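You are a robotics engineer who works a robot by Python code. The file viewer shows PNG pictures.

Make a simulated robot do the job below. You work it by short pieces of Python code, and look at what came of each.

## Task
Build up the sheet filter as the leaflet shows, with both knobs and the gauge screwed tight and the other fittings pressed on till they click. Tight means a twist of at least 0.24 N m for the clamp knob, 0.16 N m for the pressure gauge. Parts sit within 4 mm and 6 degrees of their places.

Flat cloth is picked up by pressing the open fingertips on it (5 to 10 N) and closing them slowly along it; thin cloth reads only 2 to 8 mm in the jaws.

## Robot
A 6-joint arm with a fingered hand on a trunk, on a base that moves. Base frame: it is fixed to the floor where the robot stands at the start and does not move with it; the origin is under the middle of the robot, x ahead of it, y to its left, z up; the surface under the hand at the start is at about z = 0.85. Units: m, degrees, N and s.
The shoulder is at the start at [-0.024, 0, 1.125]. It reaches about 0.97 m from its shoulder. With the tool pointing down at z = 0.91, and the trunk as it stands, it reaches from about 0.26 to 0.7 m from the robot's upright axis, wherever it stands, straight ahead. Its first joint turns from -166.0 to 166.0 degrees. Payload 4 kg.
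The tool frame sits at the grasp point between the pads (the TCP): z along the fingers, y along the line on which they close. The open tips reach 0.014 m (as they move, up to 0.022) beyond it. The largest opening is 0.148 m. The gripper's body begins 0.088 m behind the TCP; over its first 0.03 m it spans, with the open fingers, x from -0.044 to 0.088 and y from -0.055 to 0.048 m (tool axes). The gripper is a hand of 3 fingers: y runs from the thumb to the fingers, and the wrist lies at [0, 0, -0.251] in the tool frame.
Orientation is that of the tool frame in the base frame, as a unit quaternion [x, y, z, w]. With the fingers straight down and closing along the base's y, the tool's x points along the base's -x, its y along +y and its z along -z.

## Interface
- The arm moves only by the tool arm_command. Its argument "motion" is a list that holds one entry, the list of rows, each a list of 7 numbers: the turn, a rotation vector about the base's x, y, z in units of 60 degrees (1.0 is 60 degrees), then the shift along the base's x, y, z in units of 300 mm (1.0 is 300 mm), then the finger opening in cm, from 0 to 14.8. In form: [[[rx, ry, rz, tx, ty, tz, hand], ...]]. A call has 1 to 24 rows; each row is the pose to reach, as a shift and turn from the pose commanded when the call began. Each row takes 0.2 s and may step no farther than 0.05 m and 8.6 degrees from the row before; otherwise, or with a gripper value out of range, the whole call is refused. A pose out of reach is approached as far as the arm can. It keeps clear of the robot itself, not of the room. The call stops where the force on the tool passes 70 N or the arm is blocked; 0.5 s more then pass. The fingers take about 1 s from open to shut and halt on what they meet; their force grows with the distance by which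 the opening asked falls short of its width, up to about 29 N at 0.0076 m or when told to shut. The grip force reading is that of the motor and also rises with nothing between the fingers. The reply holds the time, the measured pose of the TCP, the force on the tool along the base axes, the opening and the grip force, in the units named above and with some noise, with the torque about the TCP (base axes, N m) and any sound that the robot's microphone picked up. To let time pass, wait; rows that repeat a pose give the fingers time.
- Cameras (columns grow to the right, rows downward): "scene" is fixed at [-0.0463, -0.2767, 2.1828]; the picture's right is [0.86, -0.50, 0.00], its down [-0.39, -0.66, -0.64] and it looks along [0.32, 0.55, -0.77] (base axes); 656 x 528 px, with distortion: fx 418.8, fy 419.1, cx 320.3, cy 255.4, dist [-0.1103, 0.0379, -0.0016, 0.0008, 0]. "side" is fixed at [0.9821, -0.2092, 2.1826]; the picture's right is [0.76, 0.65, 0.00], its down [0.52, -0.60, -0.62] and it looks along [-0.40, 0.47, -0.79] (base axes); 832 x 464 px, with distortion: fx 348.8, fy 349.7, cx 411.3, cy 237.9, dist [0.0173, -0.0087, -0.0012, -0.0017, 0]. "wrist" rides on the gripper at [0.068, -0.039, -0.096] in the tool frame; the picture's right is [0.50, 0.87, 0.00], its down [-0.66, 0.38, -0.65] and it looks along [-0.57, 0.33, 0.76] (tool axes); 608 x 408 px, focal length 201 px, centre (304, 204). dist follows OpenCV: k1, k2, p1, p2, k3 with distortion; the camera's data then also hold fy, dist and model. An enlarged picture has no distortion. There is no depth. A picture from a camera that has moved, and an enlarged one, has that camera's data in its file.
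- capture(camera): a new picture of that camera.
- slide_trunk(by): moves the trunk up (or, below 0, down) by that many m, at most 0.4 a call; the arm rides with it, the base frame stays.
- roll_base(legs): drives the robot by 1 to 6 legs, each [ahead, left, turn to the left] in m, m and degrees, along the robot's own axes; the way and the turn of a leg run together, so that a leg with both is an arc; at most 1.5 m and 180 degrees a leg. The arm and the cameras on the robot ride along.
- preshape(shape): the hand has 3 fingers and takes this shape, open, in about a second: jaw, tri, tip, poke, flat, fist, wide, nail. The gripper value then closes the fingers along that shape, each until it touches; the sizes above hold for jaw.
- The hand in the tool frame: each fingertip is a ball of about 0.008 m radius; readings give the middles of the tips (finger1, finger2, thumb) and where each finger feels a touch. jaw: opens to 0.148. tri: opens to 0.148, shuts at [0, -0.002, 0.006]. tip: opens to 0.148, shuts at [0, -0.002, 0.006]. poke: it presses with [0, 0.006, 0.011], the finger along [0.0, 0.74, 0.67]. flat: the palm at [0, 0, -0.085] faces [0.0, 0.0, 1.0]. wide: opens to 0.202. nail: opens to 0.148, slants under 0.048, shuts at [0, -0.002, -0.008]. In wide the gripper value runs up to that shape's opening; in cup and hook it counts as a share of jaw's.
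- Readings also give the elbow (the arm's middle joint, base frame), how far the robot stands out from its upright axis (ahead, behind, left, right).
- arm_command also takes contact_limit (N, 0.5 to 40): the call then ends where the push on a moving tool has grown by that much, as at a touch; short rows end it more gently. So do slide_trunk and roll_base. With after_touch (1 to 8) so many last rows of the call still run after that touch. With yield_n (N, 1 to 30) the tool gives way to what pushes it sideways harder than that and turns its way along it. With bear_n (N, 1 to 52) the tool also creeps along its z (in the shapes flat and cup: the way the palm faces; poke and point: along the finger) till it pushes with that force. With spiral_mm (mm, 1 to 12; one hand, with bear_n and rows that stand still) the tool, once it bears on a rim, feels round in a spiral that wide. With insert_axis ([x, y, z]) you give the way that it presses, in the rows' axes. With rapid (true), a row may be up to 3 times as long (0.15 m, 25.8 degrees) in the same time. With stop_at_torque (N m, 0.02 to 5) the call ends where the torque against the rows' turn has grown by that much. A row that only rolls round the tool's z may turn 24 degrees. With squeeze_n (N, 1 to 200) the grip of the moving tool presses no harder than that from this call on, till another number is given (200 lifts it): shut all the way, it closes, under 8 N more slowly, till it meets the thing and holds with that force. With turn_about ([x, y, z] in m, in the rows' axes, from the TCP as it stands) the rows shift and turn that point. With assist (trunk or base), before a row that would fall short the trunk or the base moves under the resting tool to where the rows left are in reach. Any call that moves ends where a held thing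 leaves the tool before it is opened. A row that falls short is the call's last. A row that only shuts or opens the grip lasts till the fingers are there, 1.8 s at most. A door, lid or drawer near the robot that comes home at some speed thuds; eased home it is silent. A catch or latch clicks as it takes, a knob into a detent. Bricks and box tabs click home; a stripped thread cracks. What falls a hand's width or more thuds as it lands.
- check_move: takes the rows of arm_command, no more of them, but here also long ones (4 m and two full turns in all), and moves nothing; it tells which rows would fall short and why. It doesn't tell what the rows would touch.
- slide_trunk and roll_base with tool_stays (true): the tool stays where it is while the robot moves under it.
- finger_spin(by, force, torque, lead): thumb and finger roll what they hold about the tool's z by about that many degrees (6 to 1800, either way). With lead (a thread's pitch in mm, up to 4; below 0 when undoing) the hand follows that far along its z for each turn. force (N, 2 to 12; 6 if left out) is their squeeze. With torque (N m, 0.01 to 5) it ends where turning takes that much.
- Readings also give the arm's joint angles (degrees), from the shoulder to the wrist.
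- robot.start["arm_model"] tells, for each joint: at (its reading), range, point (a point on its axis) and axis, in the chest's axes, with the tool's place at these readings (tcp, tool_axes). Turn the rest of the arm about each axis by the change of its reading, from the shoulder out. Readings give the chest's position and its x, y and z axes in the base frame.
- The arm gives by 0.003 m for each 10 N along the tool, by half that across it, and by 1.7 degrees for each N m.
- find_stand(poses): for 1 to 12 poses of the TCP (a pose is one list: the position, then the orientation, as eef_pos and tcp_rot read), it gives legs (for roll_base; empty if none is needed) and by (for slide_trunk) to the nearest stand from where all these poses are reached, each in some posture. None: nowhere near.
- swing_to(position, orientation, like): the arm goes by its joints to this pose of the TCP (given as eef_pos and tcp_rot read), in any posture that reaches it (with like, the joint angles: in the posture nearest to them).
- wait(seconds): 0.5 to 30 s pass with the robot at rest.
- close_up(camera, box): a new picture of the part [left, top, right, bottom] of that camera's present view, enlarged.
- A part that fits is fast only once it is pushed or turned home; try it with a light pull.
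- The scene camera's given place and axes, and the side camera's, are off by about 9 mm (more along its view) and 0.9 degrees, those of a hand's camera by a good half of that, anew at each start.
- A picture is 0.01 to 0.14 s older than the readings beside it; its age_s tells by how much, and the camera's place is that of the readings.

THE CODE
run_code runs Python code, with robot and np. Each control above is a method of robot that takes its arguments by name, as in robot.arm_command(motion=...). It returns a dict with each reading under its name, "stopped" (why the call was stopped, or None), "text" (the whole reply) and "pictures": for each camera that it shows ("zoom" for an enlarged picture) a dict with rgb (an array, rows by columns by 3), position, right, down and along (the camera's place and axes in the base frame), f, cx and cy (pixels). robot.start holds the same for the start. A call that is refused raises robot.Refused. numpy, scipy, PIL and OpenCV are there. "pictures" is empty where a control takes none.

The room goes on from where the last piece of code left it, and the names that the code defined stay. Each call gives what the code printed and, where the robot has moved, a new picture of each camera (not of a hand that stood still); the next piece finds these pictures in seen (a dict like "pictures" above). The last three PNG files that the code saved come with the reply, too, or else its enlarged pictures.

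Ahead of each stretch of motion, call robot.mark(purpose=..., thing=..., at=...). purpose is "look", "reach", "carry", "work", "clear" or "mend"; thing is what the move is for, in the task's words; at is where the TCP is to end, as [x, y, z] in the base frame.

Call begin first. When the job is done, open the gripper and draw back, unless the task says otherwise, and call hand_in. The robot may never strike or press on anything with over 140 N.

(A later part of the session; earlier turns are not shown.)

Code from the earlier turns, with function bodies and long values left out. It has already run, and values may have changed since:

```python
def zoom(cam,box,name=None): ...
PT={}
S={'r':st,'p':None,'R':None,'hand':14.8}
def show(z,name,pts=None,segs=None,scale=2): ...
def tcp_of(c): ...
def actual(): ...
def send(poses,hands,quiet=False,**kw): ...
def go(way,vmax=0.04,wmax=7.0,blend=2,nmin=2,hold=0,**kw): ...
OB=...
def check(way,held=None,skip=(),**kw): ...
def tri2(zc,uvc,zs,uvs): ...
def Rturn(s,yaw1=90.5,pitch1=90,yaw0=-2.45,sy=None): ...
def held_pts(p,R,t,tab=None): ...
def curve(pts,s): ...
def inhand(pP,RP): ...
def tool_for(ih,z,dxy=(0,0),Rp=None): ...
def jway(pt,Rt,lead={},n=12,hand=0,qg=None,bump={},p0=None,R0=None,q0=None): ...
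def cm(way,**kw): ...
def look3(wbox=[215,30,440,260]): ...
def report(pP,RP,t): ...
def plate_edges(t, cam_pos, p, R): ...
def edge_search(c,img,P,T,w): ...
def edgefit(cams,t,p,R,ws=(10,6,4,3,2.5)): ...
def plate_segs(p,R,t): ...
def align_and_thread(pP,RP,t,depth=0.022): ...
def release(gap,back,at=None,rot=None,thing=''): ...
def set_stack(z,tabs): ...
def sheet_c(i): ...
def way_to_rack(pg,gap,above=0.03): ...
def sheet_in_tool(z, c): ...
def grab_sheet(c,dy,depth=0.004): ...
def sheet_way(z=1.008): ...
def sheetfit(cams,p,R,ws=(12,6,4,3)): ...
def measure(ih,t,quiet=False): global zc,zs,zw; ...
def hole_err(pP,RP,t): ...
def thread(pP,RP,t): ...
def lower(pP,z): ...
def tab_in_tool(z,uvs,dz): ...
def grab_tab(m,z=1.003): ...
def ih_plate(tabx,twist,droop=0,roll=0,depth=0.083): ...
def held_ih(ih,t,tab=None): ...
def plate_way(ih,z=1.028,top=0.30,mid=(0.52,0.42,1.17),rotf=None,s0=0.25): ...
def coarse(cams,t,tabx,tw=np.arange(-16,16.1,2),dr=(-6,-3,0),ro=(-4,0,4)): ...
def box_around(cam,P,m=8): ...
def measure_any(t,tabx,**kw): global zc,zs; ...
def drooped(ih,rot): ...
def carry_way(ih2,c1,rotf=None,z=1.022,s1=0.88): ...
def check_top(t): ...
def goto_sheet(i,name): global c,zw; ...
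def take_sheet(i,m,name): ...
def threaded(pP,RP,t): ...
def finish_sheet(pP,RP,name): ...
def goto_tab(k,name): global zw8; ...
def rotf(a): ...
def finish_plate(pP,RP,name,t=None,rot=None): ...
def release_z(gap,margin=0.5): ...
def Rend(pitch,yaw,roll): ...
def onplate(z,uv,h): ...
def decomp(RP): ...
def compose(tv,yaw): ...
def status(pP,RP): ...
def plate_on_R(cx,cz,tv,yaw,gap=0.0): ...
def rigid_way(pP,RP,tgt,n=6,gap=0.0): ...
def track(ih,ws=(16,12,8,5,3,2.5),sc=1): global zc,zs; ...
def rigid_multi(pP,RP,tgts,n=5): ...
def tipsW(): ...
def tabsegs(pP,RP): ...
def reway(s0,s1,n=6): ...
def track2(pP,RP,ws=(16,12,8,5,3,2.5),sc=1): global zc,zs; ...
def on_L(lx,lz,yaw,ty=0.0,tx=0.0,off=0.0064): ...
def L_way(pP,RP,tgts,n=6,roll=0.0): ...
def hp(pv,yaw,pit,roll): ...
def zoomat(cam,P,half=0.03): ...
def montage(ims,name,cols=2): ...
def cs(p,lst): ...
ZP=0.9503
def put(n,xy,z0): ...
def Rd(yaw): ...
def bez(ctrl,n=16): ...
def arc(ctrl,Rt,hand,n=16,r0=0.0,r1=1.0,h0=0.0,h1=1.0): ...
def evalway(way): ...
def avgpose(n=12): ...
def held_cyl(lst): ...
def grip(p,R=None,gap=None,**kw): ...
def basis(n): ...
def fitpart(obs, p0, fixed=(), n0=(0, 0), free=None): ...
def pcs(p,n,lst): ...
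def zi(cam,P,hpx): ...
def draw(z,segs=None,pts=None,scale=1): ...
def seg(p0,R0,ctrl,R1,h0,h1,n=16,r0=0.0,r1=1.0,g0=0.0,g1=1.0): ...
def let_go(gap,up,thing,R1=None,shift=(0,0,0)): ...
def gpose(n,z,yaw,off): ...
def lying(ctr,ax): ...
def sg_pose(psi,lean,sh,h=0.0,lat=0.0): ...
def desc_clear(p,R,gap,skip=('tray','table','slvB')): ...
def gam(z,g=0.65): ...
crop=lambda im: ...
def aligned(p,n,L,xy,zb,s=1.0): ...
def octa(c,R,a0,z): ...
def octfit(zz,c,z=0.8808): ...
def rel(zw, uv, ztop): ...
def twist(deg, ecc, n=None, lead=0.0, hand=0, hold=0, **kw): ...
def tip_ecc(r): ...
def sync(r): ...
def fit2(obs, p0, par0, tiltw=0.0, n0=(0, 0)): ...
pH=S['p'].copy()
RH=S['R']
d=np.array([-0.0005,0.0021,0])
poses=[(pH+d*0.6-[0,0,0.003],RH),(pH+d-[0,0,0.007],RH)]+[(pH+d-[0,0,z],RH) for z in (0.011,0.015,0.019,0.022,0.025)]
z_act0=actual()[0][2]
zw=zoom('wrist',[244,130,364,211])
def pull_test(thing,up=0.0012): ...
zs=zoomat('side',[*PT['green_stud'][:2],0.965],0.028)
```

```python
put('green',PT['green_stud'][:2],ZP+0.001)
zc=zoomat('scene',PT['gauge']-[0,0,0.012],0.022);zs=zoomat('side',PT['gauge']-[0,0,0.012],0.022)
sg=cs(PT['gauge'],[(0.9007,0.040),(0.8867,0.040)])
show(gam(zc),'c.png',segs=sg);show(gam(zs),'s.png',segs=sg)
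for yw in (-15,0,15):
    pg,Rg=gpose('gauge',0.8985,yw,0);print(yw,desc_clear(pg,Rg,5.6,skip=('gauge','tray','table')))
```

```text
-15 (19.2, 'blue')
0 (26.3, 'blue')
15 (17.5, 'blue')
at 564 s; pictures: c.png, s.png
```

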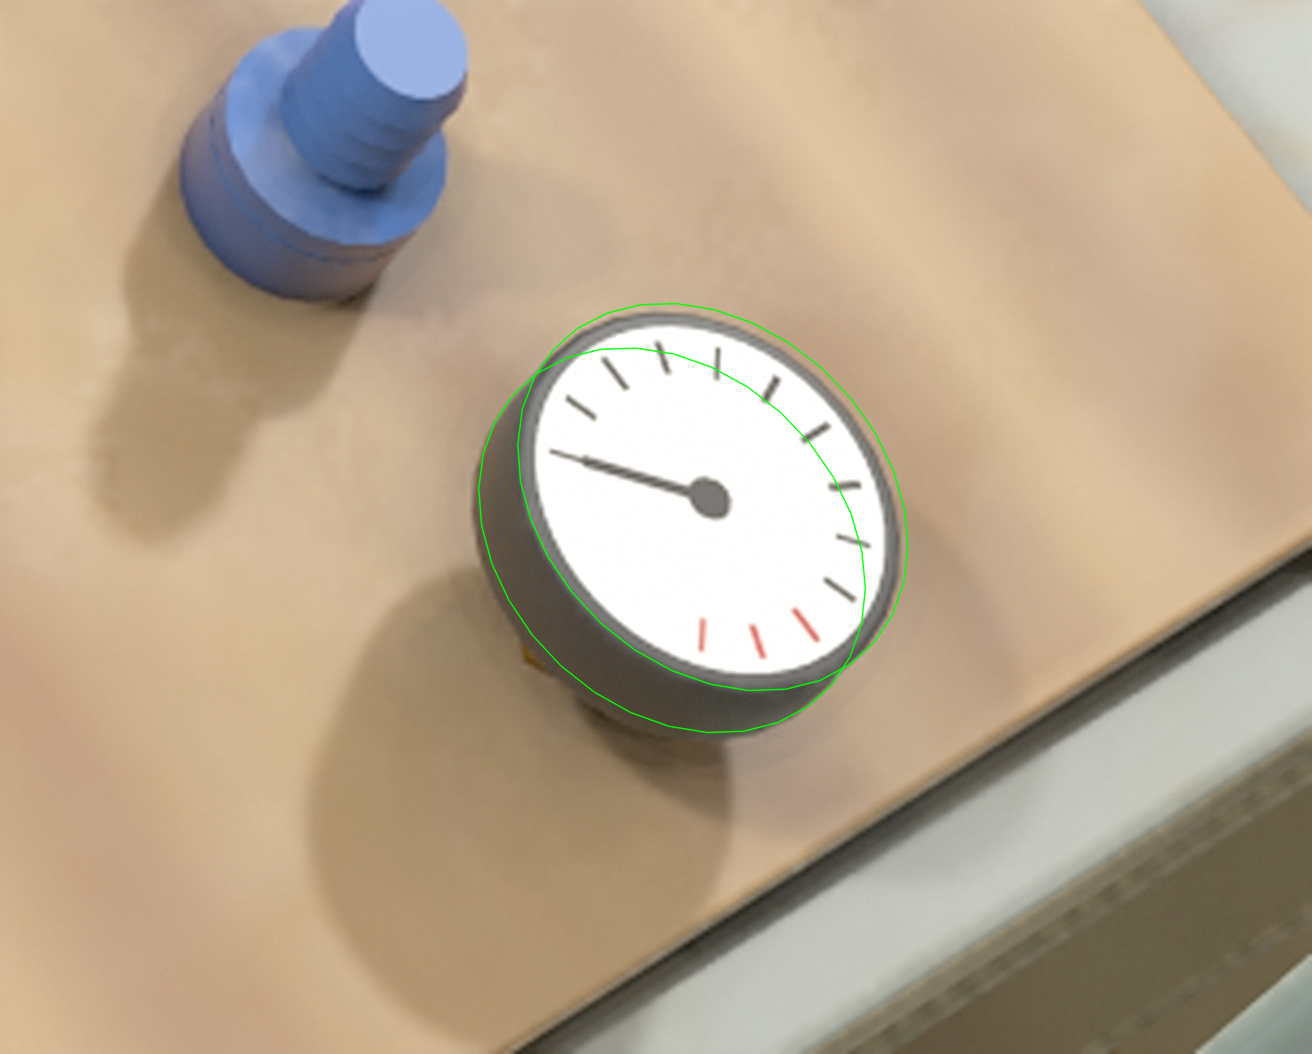

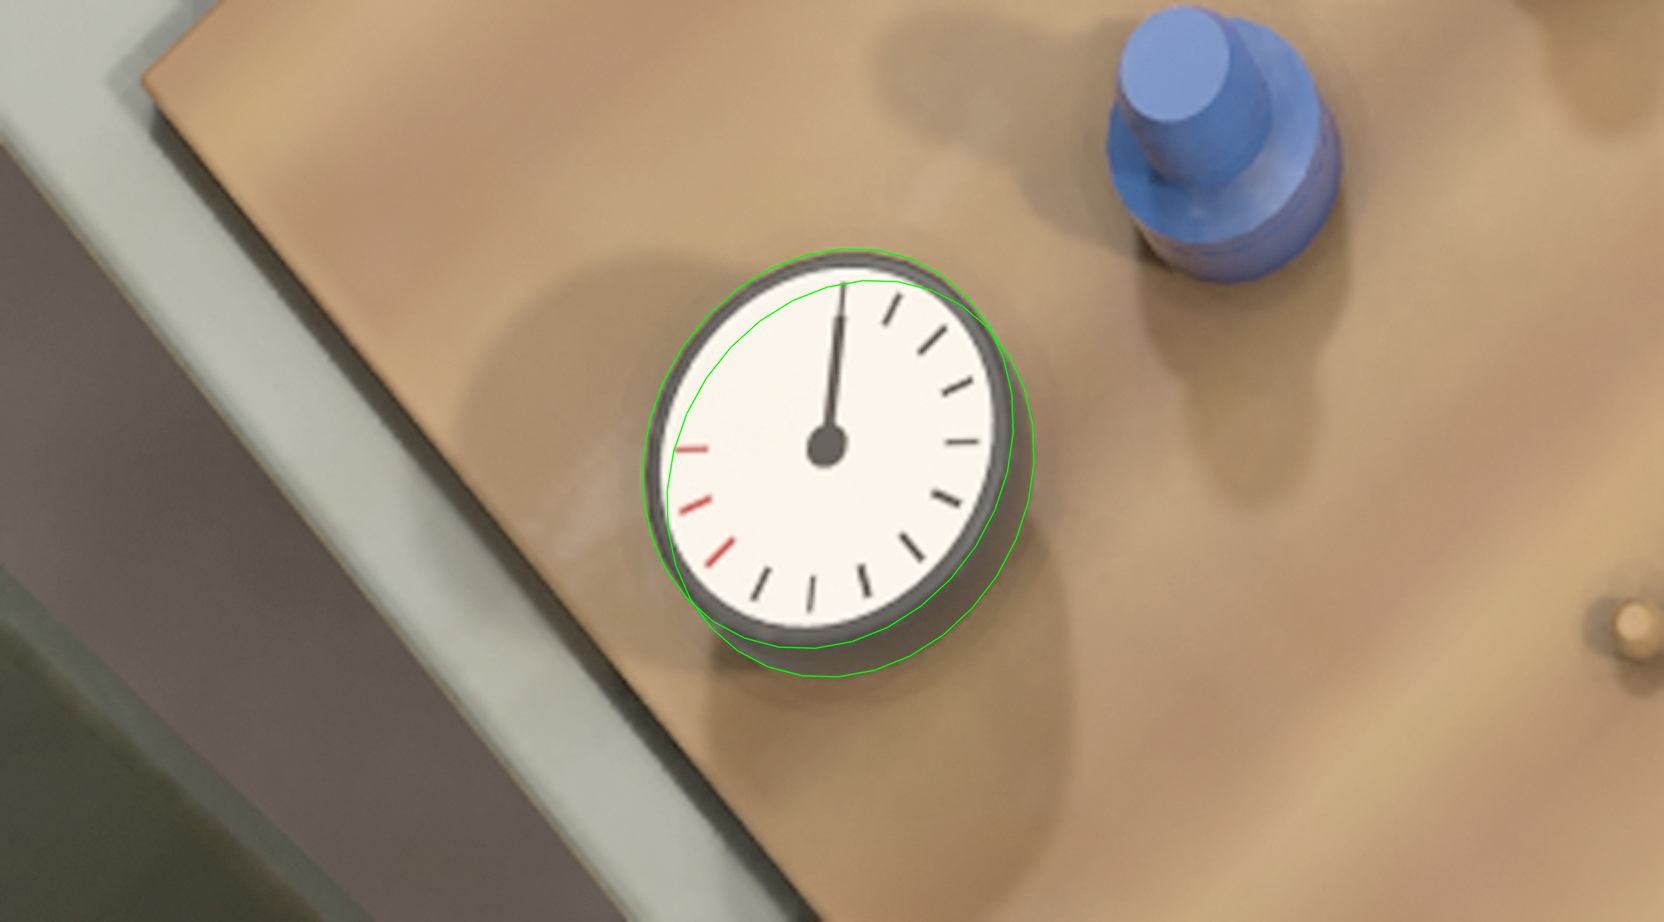

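```python
Pg,_=tri2(zc,(709,498),zs,(827,446));print(Pg)
obs=[(zc,'circ',0,'rw',[(535,445),(667,324),(885,545),(750,674),(800,385),(590,590)]),(zc,'pt',0,0,[(709,498)]),(zs,'pt',0,0,[(827,446)]),(zs,'circ',0,'rw',[(661,470),(848,268),(993,420),(805,627)]),
 (zc,'circ','dh','ro',[(473,500),(720,738),(540,650)]),(zs,'circ','dh','ro',[(1033,460),(830,678)]),(zc,'circ',0.0005,'ro',[(667,312),(900,545)]),(zs,'circ',0.0005,'ro',[(647,470),(848,252)])]
fit2(obs,Pg,dict(rw=0.018,ro=0.0195,dh=0.015),tiltw=0.02)
r=let_go(3.6,0.028,'green cap')
yawG=-5
pg=np.array([Pg[0],Pg[1],0.8985]);Rg=Rd(yawG)
p0=S['p'].copy();R0=S['R'];ph=pg+[0,0,0.030]
way=seg(p0,R0,[p0+[-0.01,-0.01,0.115],[0.50,0.25,1.11],ph+[0,0.02,0.14],ph],Rg,3.6,5.8,r0=0.2,r1=0.9,g0=0.25,g1=0.85)
check(way,vmax=0.045);ok=cm(way,vmax=0.045)
```

```text
[ 0.6015 -0.1754  0.9001]
p [ 0.6016 -0.1754  0.8999] tilt deg [0.4 0. ] {'rw': np.float64(17.9), 'ro': np.float64(19.8), 'dh': np.float64(14.8)} res [ 0.   0.3  0.2  0.1 -0.5 -0.2 -0.   0.   0.1  0.1  0.1  0.1 -0.  -0.1  0.2  0.2 -0.3  0.1  0.2 -0.1  0.  -0.2  0.   0.1  0.  -0.   0.  -0. ]
rows 20 ikerr 0.0 qend [  33.   50.    0.   61.    5.   63. -120.] max dq [6. 6. 0. 6. 1. 2. 7.] min|q6| 57.0
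   [(('hand', 'green'), np.float64(17.8), 0), (('hand', 'gauge'), np.float64(19.0), 19), (('hand', 'knobB'), np.float64(21.4), 0), (('hand', 'green_stud'), np.float64(31.4), 0), (('hand', 'blue'), np.float64(31.7), 19), (('hand', 'slvB'), np.float64(33.3), 0)]
every row is in reach
at 567 s; pictures: scene, wrist, side
```

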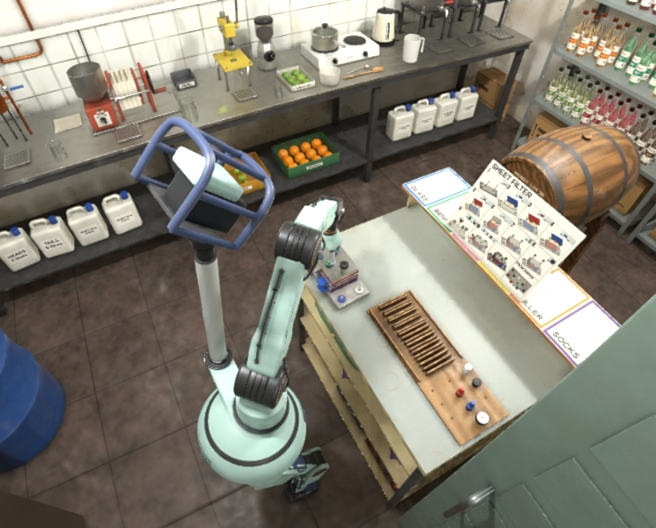

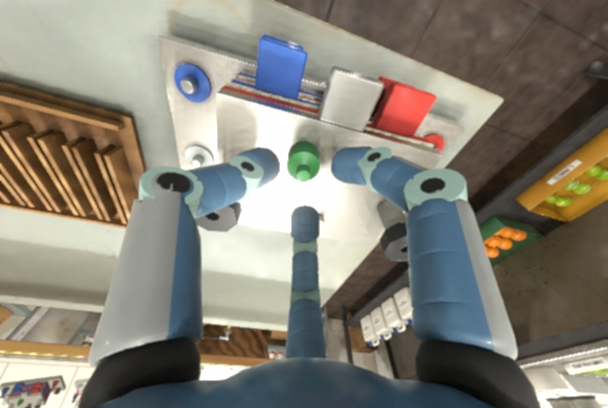

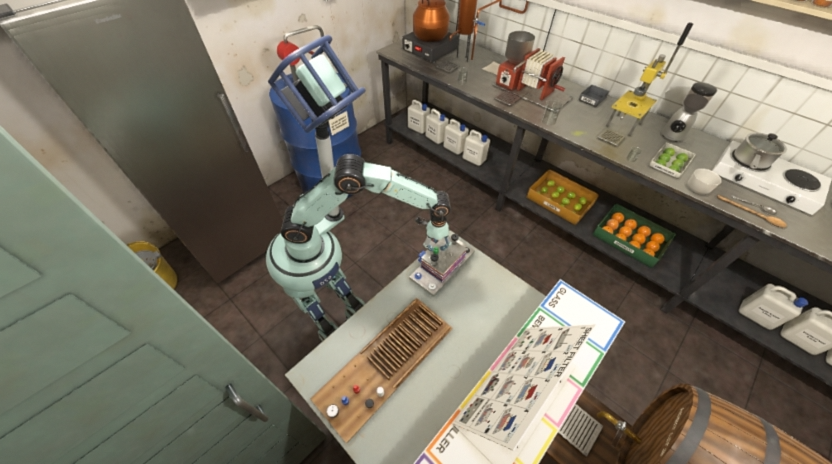

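```python
robot.mark(purpose='reach',thing='pressure gauge',at=[float(a) for a in pg])
r=go(way,vmax=0.045)
zw=zoom('wrist',[234,105,374,199])
show(zw,'w.png',segs=cs(Pg,[(0.8999,0.0358),(0.8999,0.0396),(0.885,0.0396)]))
zc=zoomat('scene',[*PT['green_stud'][:2],0.965],0.022);zs=zoomat('side',[*PT['green_stud'][:2],0.965],0.022)
montage([draw(gam(z),cs(PT['green_stud'],[(ZP,0.0236),(ZP+0.0167,0.0236)])) for z in (zc,zs)],'m.png')
```

```text
t: 571.4 | eef_pos: [0.6019, -0.1765, 0.9273] | tcp_rot: [0.043, 0.999, -0.002, 0.0] | wrist_force: [-0.3, -0.7, 0.7] | torque: [-0.01, 0.0, 0.01] | finger_gap: 0.0564 | gripper_force: 0.1 | fingertips: [[0.0301, 0.0196, 0.0062], [-0.0322, 0.0188, 0.0061], [0.0005, -0.0364, 0.0058]] | joint angles: [33.2, 49.7, 0.0, 61.3, 4.4, 62.8, -120.1] | joints allow a turn about the tool's z of: [290.0, -50.0] | robot x, y, heading: [0.071, 0.1769, 0.1]
  actual [ 0.6004 -0.1767  0.9276] err mm [-1.1 -1.3 -0.9] deg [-0.14  0.14  0.14] stopped: None
at 571 s; pictures: scene, wrist, side, w.png, m.png
```

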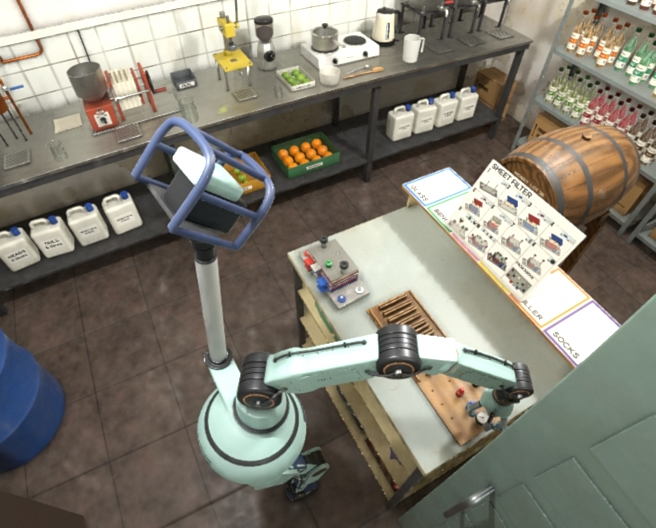

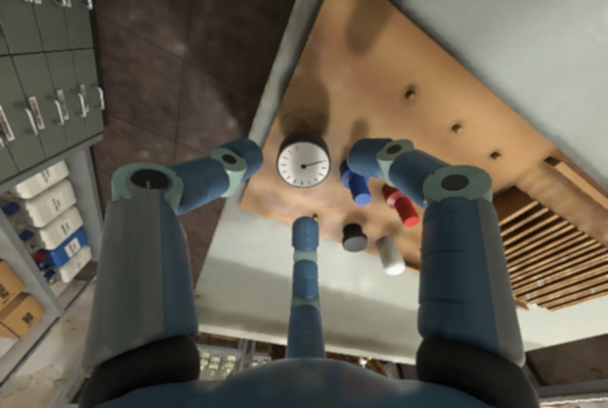

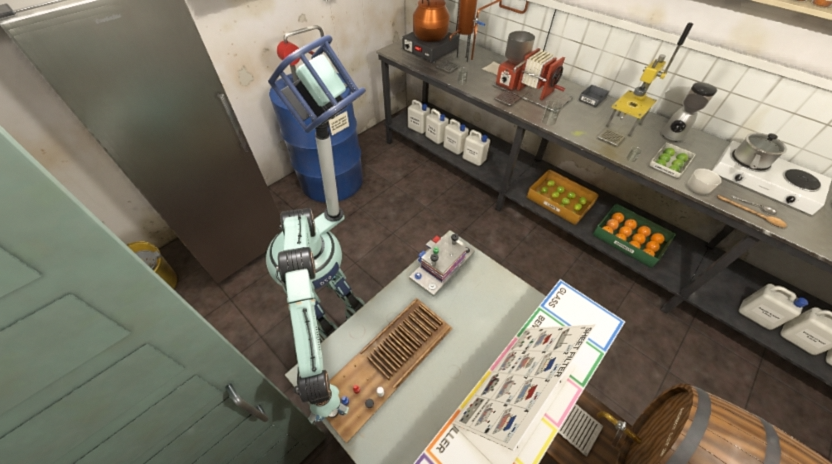

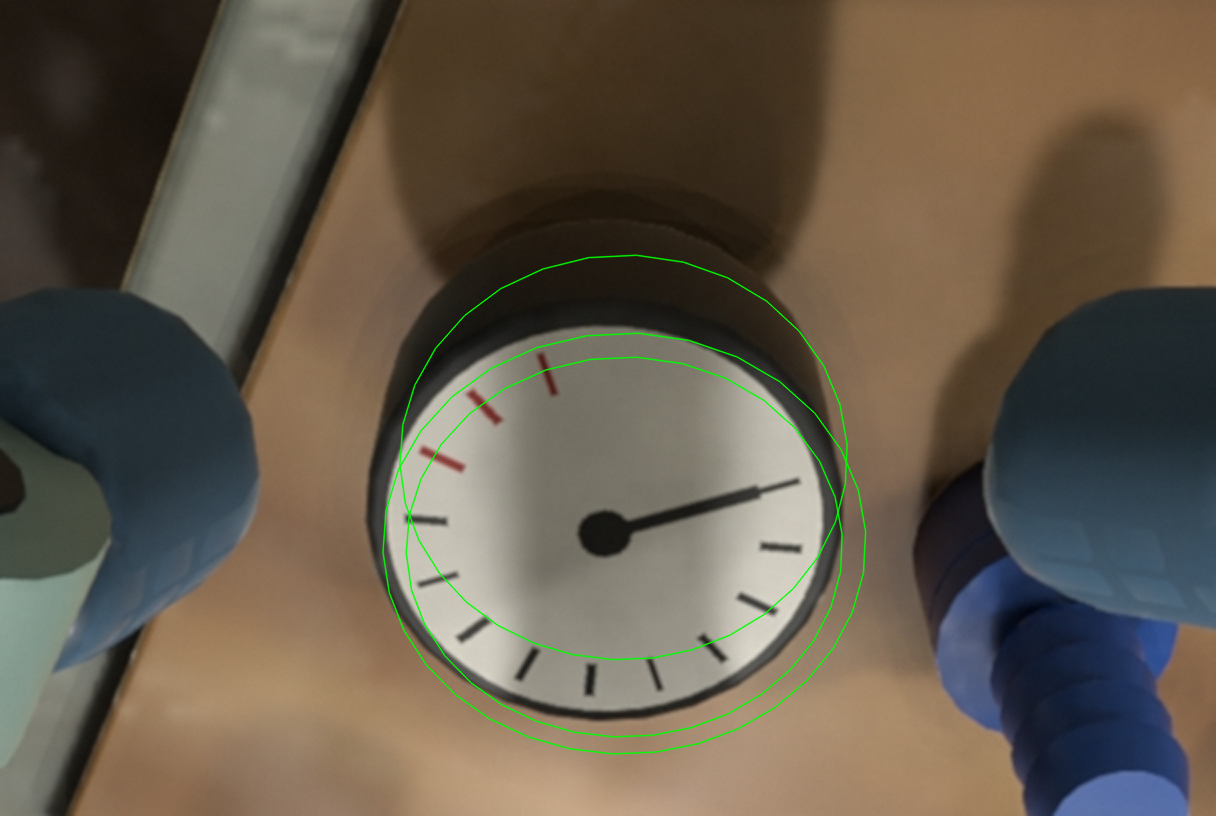

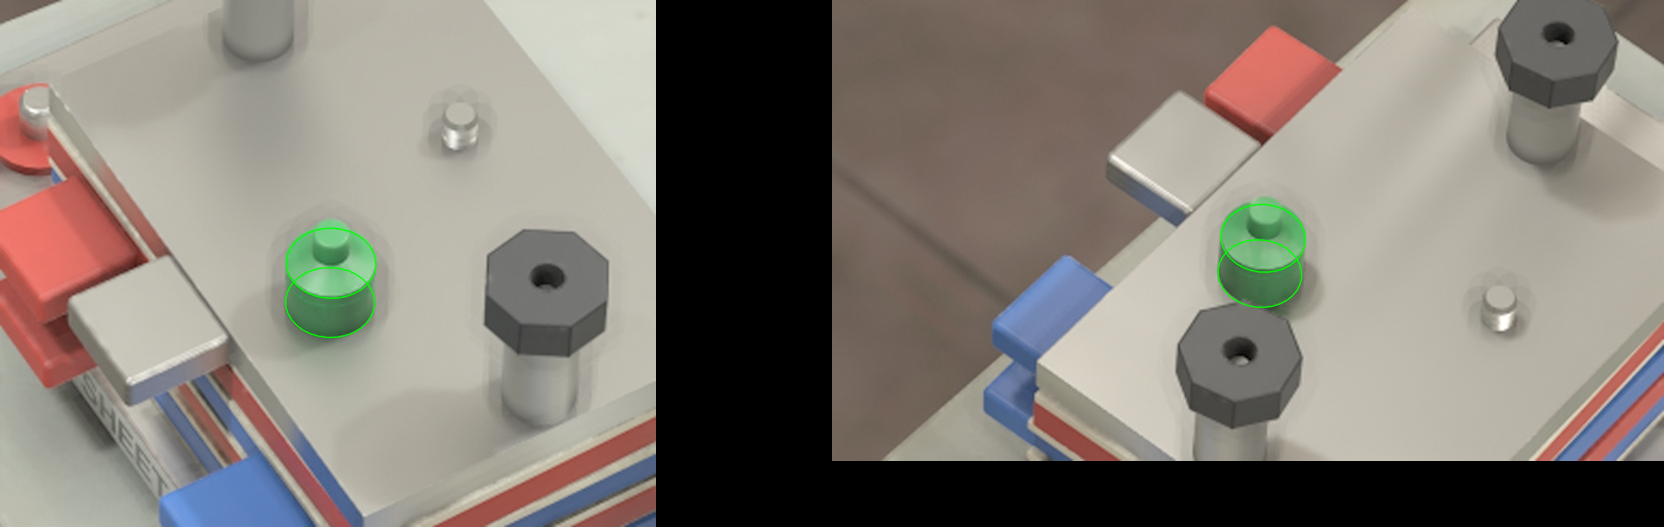

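```python
obs=[(zw,'circ',0,0.0179,[(385,520),(605,325),(824,520),(605,709),(450,385),(760,385),(455,655),(755,660)]),(zw,'pt',0,0,[(605,533)])]
p,n,_=fit2(obs,Pg,{},tiltw=0.05);print((p-tcp_of(zw)[0])*1e3)
for zt in (0.8999,0.8985,0.8976): print(zt,rel(zw,(605,533),zt)*1e3)
zc=zoomat('scene',Pg+[0,0,0.01],0.04);show(gam(zc),'c.png',pts={'tcp':S['pa'],'g':Pg})
```

```text
p [ 0.6006 -0.1775  0.8982] tilt deg [ 0. -0.] {} res [ 0.2  0.1  0.  -0.1 -0.1 -0.1 -0.1  0.2  0.   0.   0.  -0. ]
[  0.1743  -0.7634 -29.4176]
0.8999 [ -0.7411  -1.2253 -27.7443]
0.8985 [  0.0001  -0.8826 -29.1443]
0.8976 [  0.4766  -0.6622 -30.0443]
at 571 s; pictures: c.png
```

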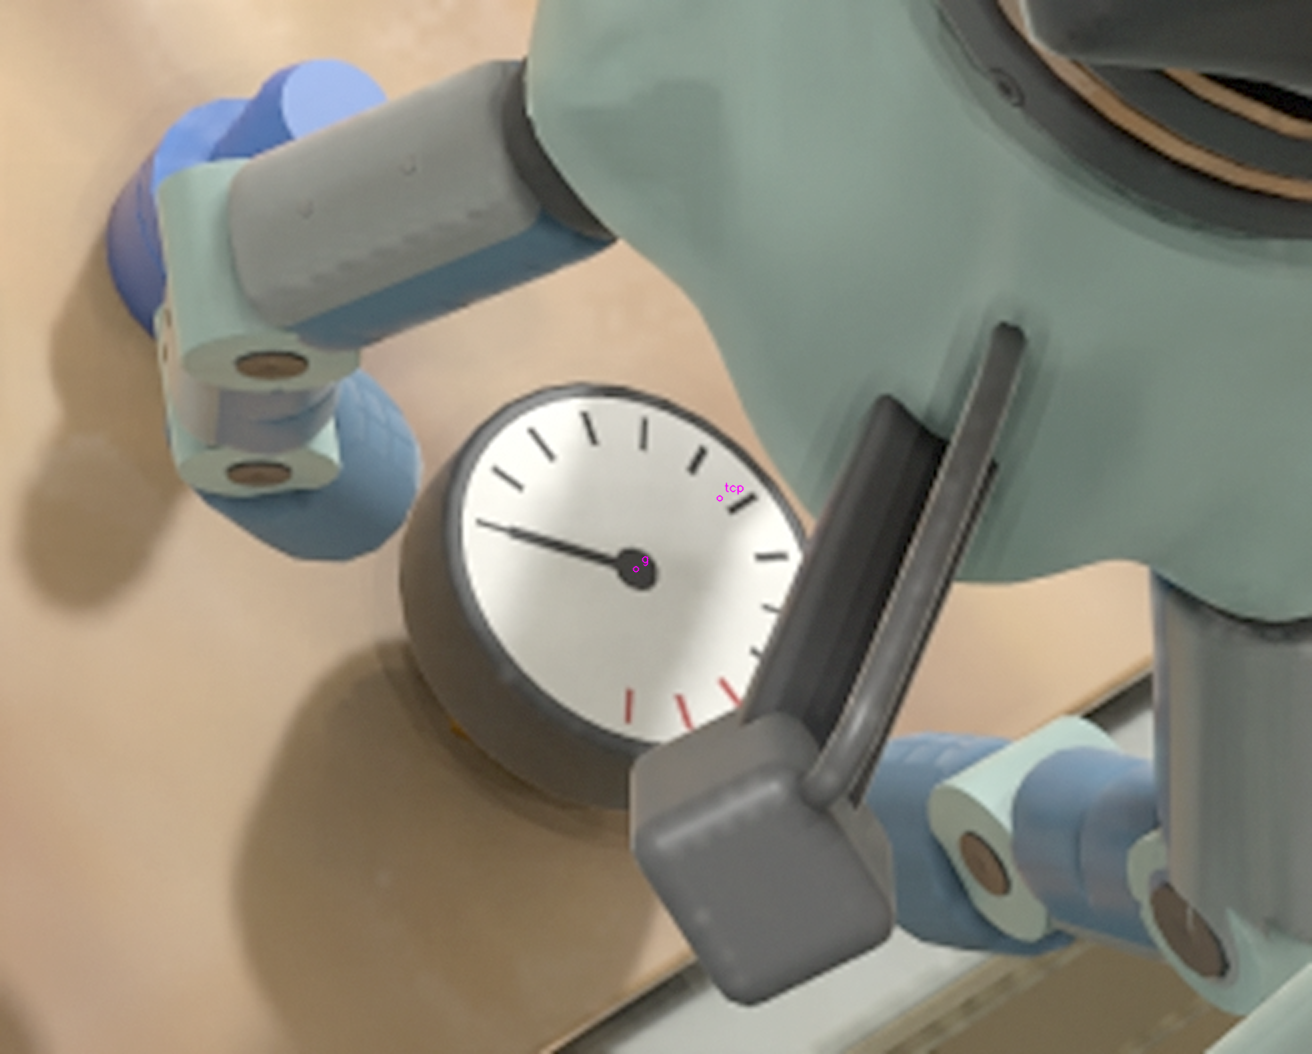

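```python
pg2=S['p']+[0.0001,-0.0007,-0.0300]
r=grip(pg2,gap=5.4,squeeze_n=10)
print(tip_ecc(r))
zw=zoom('wrist',[234,125,374,219]);show(zw,'w.png')
```

```text
t: 573.7 | eef_pos: [0.6029, -0.1731, 0.897] | tcp_rot: [0.043, 0.999, -0.002, 0.0] | wrist_force: [-0.2, 0.2, -0.3] | mean force: [0.09, -0.34, 0.14] | torque: [-0.04, -0.04, -0.01] | finger_gap: 0.0344 | gripper_force: 10.4 | fingertips: [[0.0212, 0.0116, 0.0058], [-0.0231, 0.0127, 0.0058], [-0.0001, -0.0248, 0.0057]] | touch: [[0.0158, 0.01, 0.0054], [-0.0188, 0.0108, 0.0061], [-0.0011, -0.0191, 0.006]] | joint angles: [32.8, 51.9, 0.0, 62.2, 4.5, 59.6, -120.0] | joints allow a turn about the tool's z of: [290.0, -50.0] | robot x, y, heading: [0.071, 0.1769, 0.1]
  actual [ 0.601  -0.1747  0.8971] err mm [-0.6  1.5 -1.4] deg [-0.29  0.08  0.08] stopped: None
(array([-0.0013,  0.0003]), np.float64(0.0251046))
at 574 s; pictures: scene, wrist, side, w.png
```

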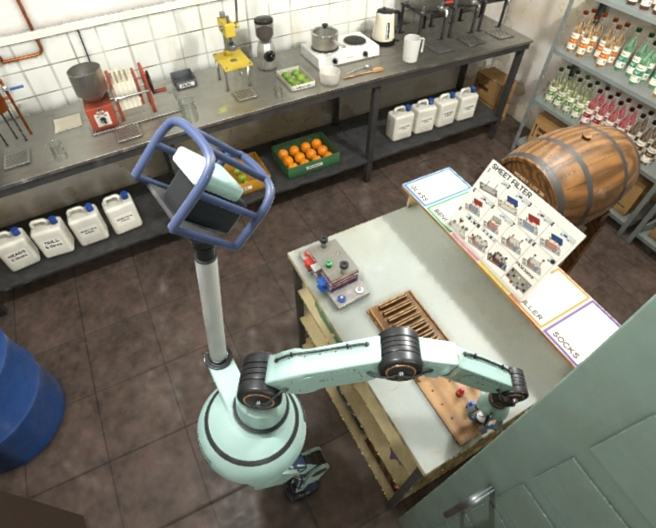

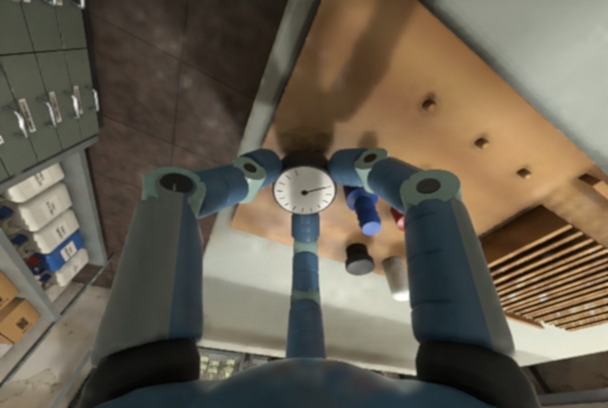

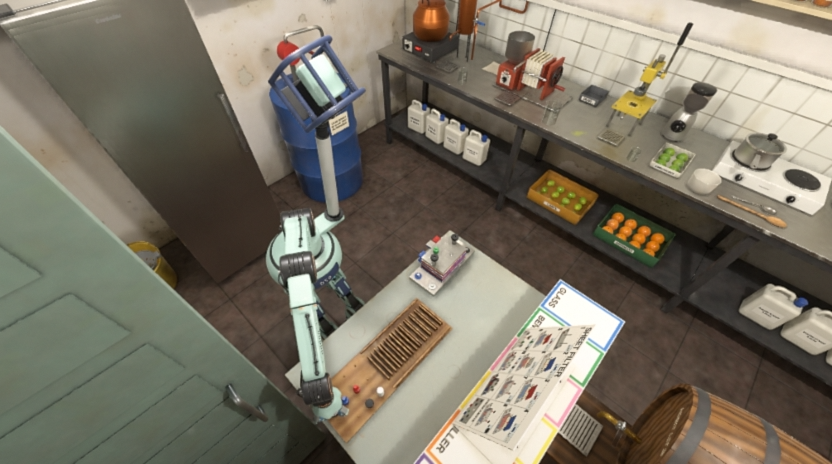

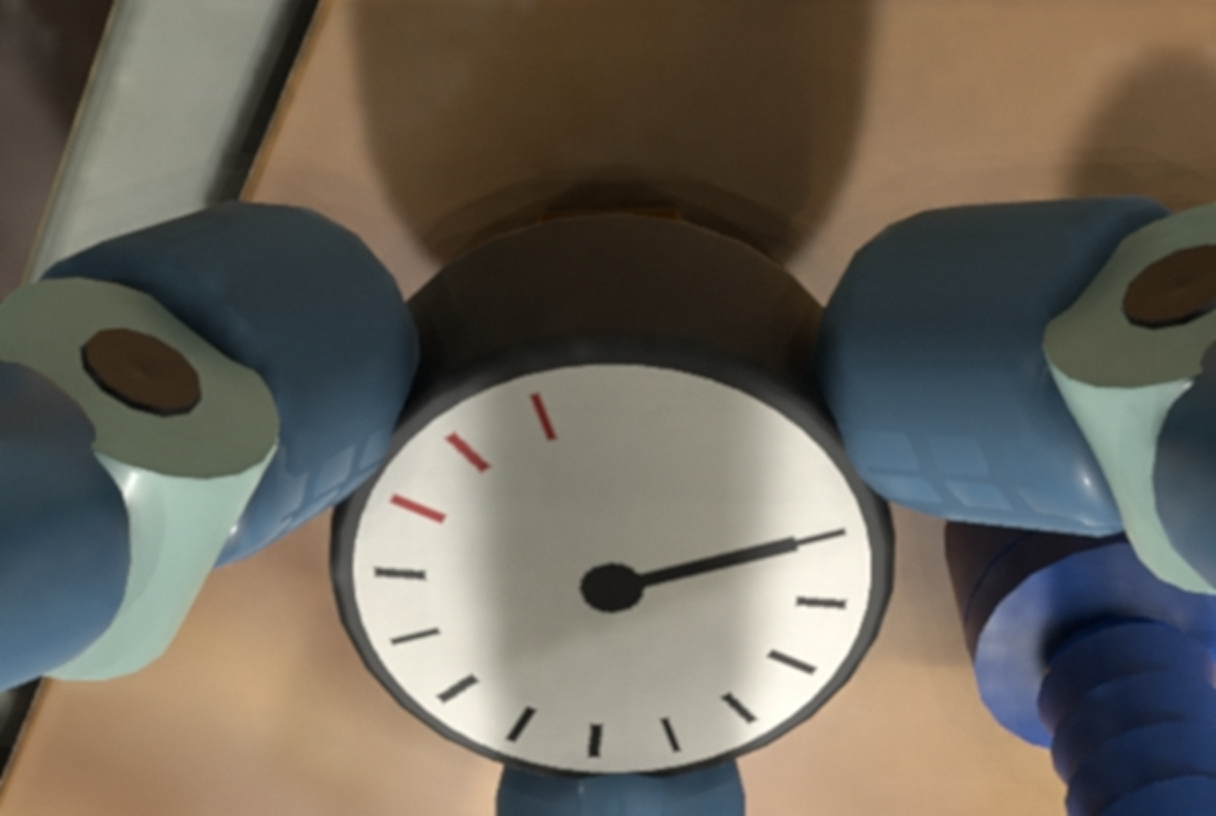

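```python
obs=[(zw,'circ',0,0.0179,[(354,570),(615,363),(871,570),(610,772),(440,416),(790,420),(425,713),(795,715)]),(zw,'pt',0,0,[(611,587)])]
p,n,_=fit2(obs,Pg,{},tiltw=0.05);pt,Rt=tcp_of(zw);print('in tool',Rt.inv().apply(p-pt)*1e3)
del OB['gauge']
HG=held_cyl([(0.020,-0.001,0.014),(0.011,0.014,0.038)])
p0=S['p'].copy();R0=S['R'];R1=Rd(64)
ph=np.array([*PT['gauge_stud'][:2],0.9597+0.006+0.038])
p1=p0+[0,0,0.022]
way=[(p1,R0,0)]+seg(p1,R0,[p1+[0,0,0.14],[0.56,0.27,1.11],ph+[0.005,-0.02,0.11],ph],R1,0,0,r0=0.1,r1=0.88)
wayc=[(p,R,3.45) for p,R,h in way]
h0=S['hand'];S['hand']=3.45;check(wayc,held=HG,vmax=0.045,skip=('tray','table'));S['hand']=h0
cm(way,vmax=0.045)
```

```text
p [ 0.6015 -0.1747  0.8977] tilt deg [0. 0.] {} res [-0.  -0.   0.1 -0.2 -0.1 -0.   0.2  0.1  0.   0.1  0.   0. ]
in tool [-0.4856  0.0159 -0.5533]
rows 21 ikerr 0.0 qend [ -40.   39.    0.   69.   -5.   66. -112.] max dq [5. 5. 0. 5. 1. 2. 2.] min|q6| 61.0
   [(('held', 'gauge_stud'), np.float64(6.0), 20), (('hand', 'knobA'), np.float64(12.3), 20), (('held', 'stack'), np.float64(15.4), 20), (('held', 'blue'), np.float64(18.4), 2), (('held', 'knobB'), np.float64(26.1), 18), (('hand', 'blue'), np.float64(27.3), 1)]
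every row is in reach
at 574 s; pictures: scene, wrist, side
```

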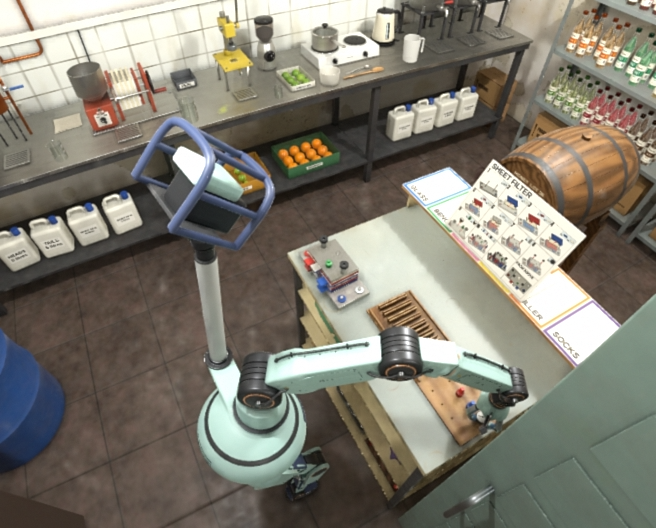

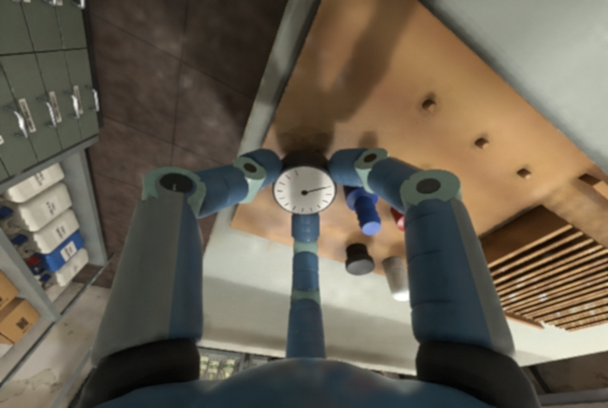

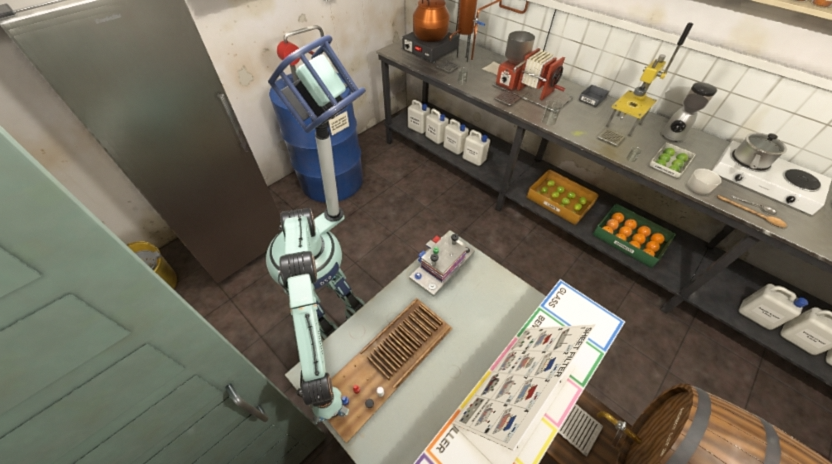

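```python
zc0=zoomat('scene',PT['gauge_stud']-[0,0,0.004],0.018);zs0=zoomat('side',PT['gauge_stud']-[0,0,0.004],0.018)
sg=cs(PT['gauge_stud'],[(0.9597,0.008)])
ims=[draw(gam(z),sg,scale=2) for z in (zc0,zs0)]
montage([im[im.shape[0]//2-300:im.shape[0]//2+300,im.shape[1]//2-300:im.shape[1]//2+300] for im in ims],'m.png');print([im.shape for im in ims])
robot.mark(purpose='carry',thing='pressure gauge',at=[float(a) for a in ph-[0,0,0.011]])
r=go(way,vmax=0.045,hold=1)
print(tip_ecc(r))
zw=zoom('wrist',[234,125,374,219])
zc=zoomat('scene',ph+[0,0,-0.018],0.03);zs=zoomat('side',ph+[0,0,-0.018],0.03)
show(gam(zc),'c.png');show(gam(zs),'s.png')
```

```text
[(1054, 1312, 3), (922, 1664, 3)]
t: 578.3 | eef_pos: [0.5356, 0.5723, 1.0013] | tcp_rot: [-0.532, 0.847, -0.002, 0.0] | wrist_force: [0.1, -0.2, -0.6] | torque: [0.04, 0.02, -0.03] | finger_gap: 0.0343 | gripper_force: 9.6 | fingertips: [[0.0196, 0.0123, 0.0064], [-0.0231, 0.0127, 0.0058], [-0.0001, -0.0248, 0.0057]] | touch: [[0.0148, 0.0084, 0.0058], [-0.0176, 0.0111, 0.0052], [-0.0012, -0.0197, 0.0066]] | joint angles: [-40.3, 39.9, 0.0, 68.4, -5.5, 66.0, -111.9] | joints allow a turn about the tool's z of: [280.0, -60.0] | robot x, y, heading: [0.071, 0.1769, 0.1]
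  actual [0.5358 0.5724 1.0029] err mm [ 2.4  1.8 -0.8] deg [-0.03 -0.04  0.15] stopped: None
(array([-0.0019, -0.    ]), np.float64(0.0247594))
at 578 s; pictures: scene, wrist, side, m.png, c.png, s.png
```

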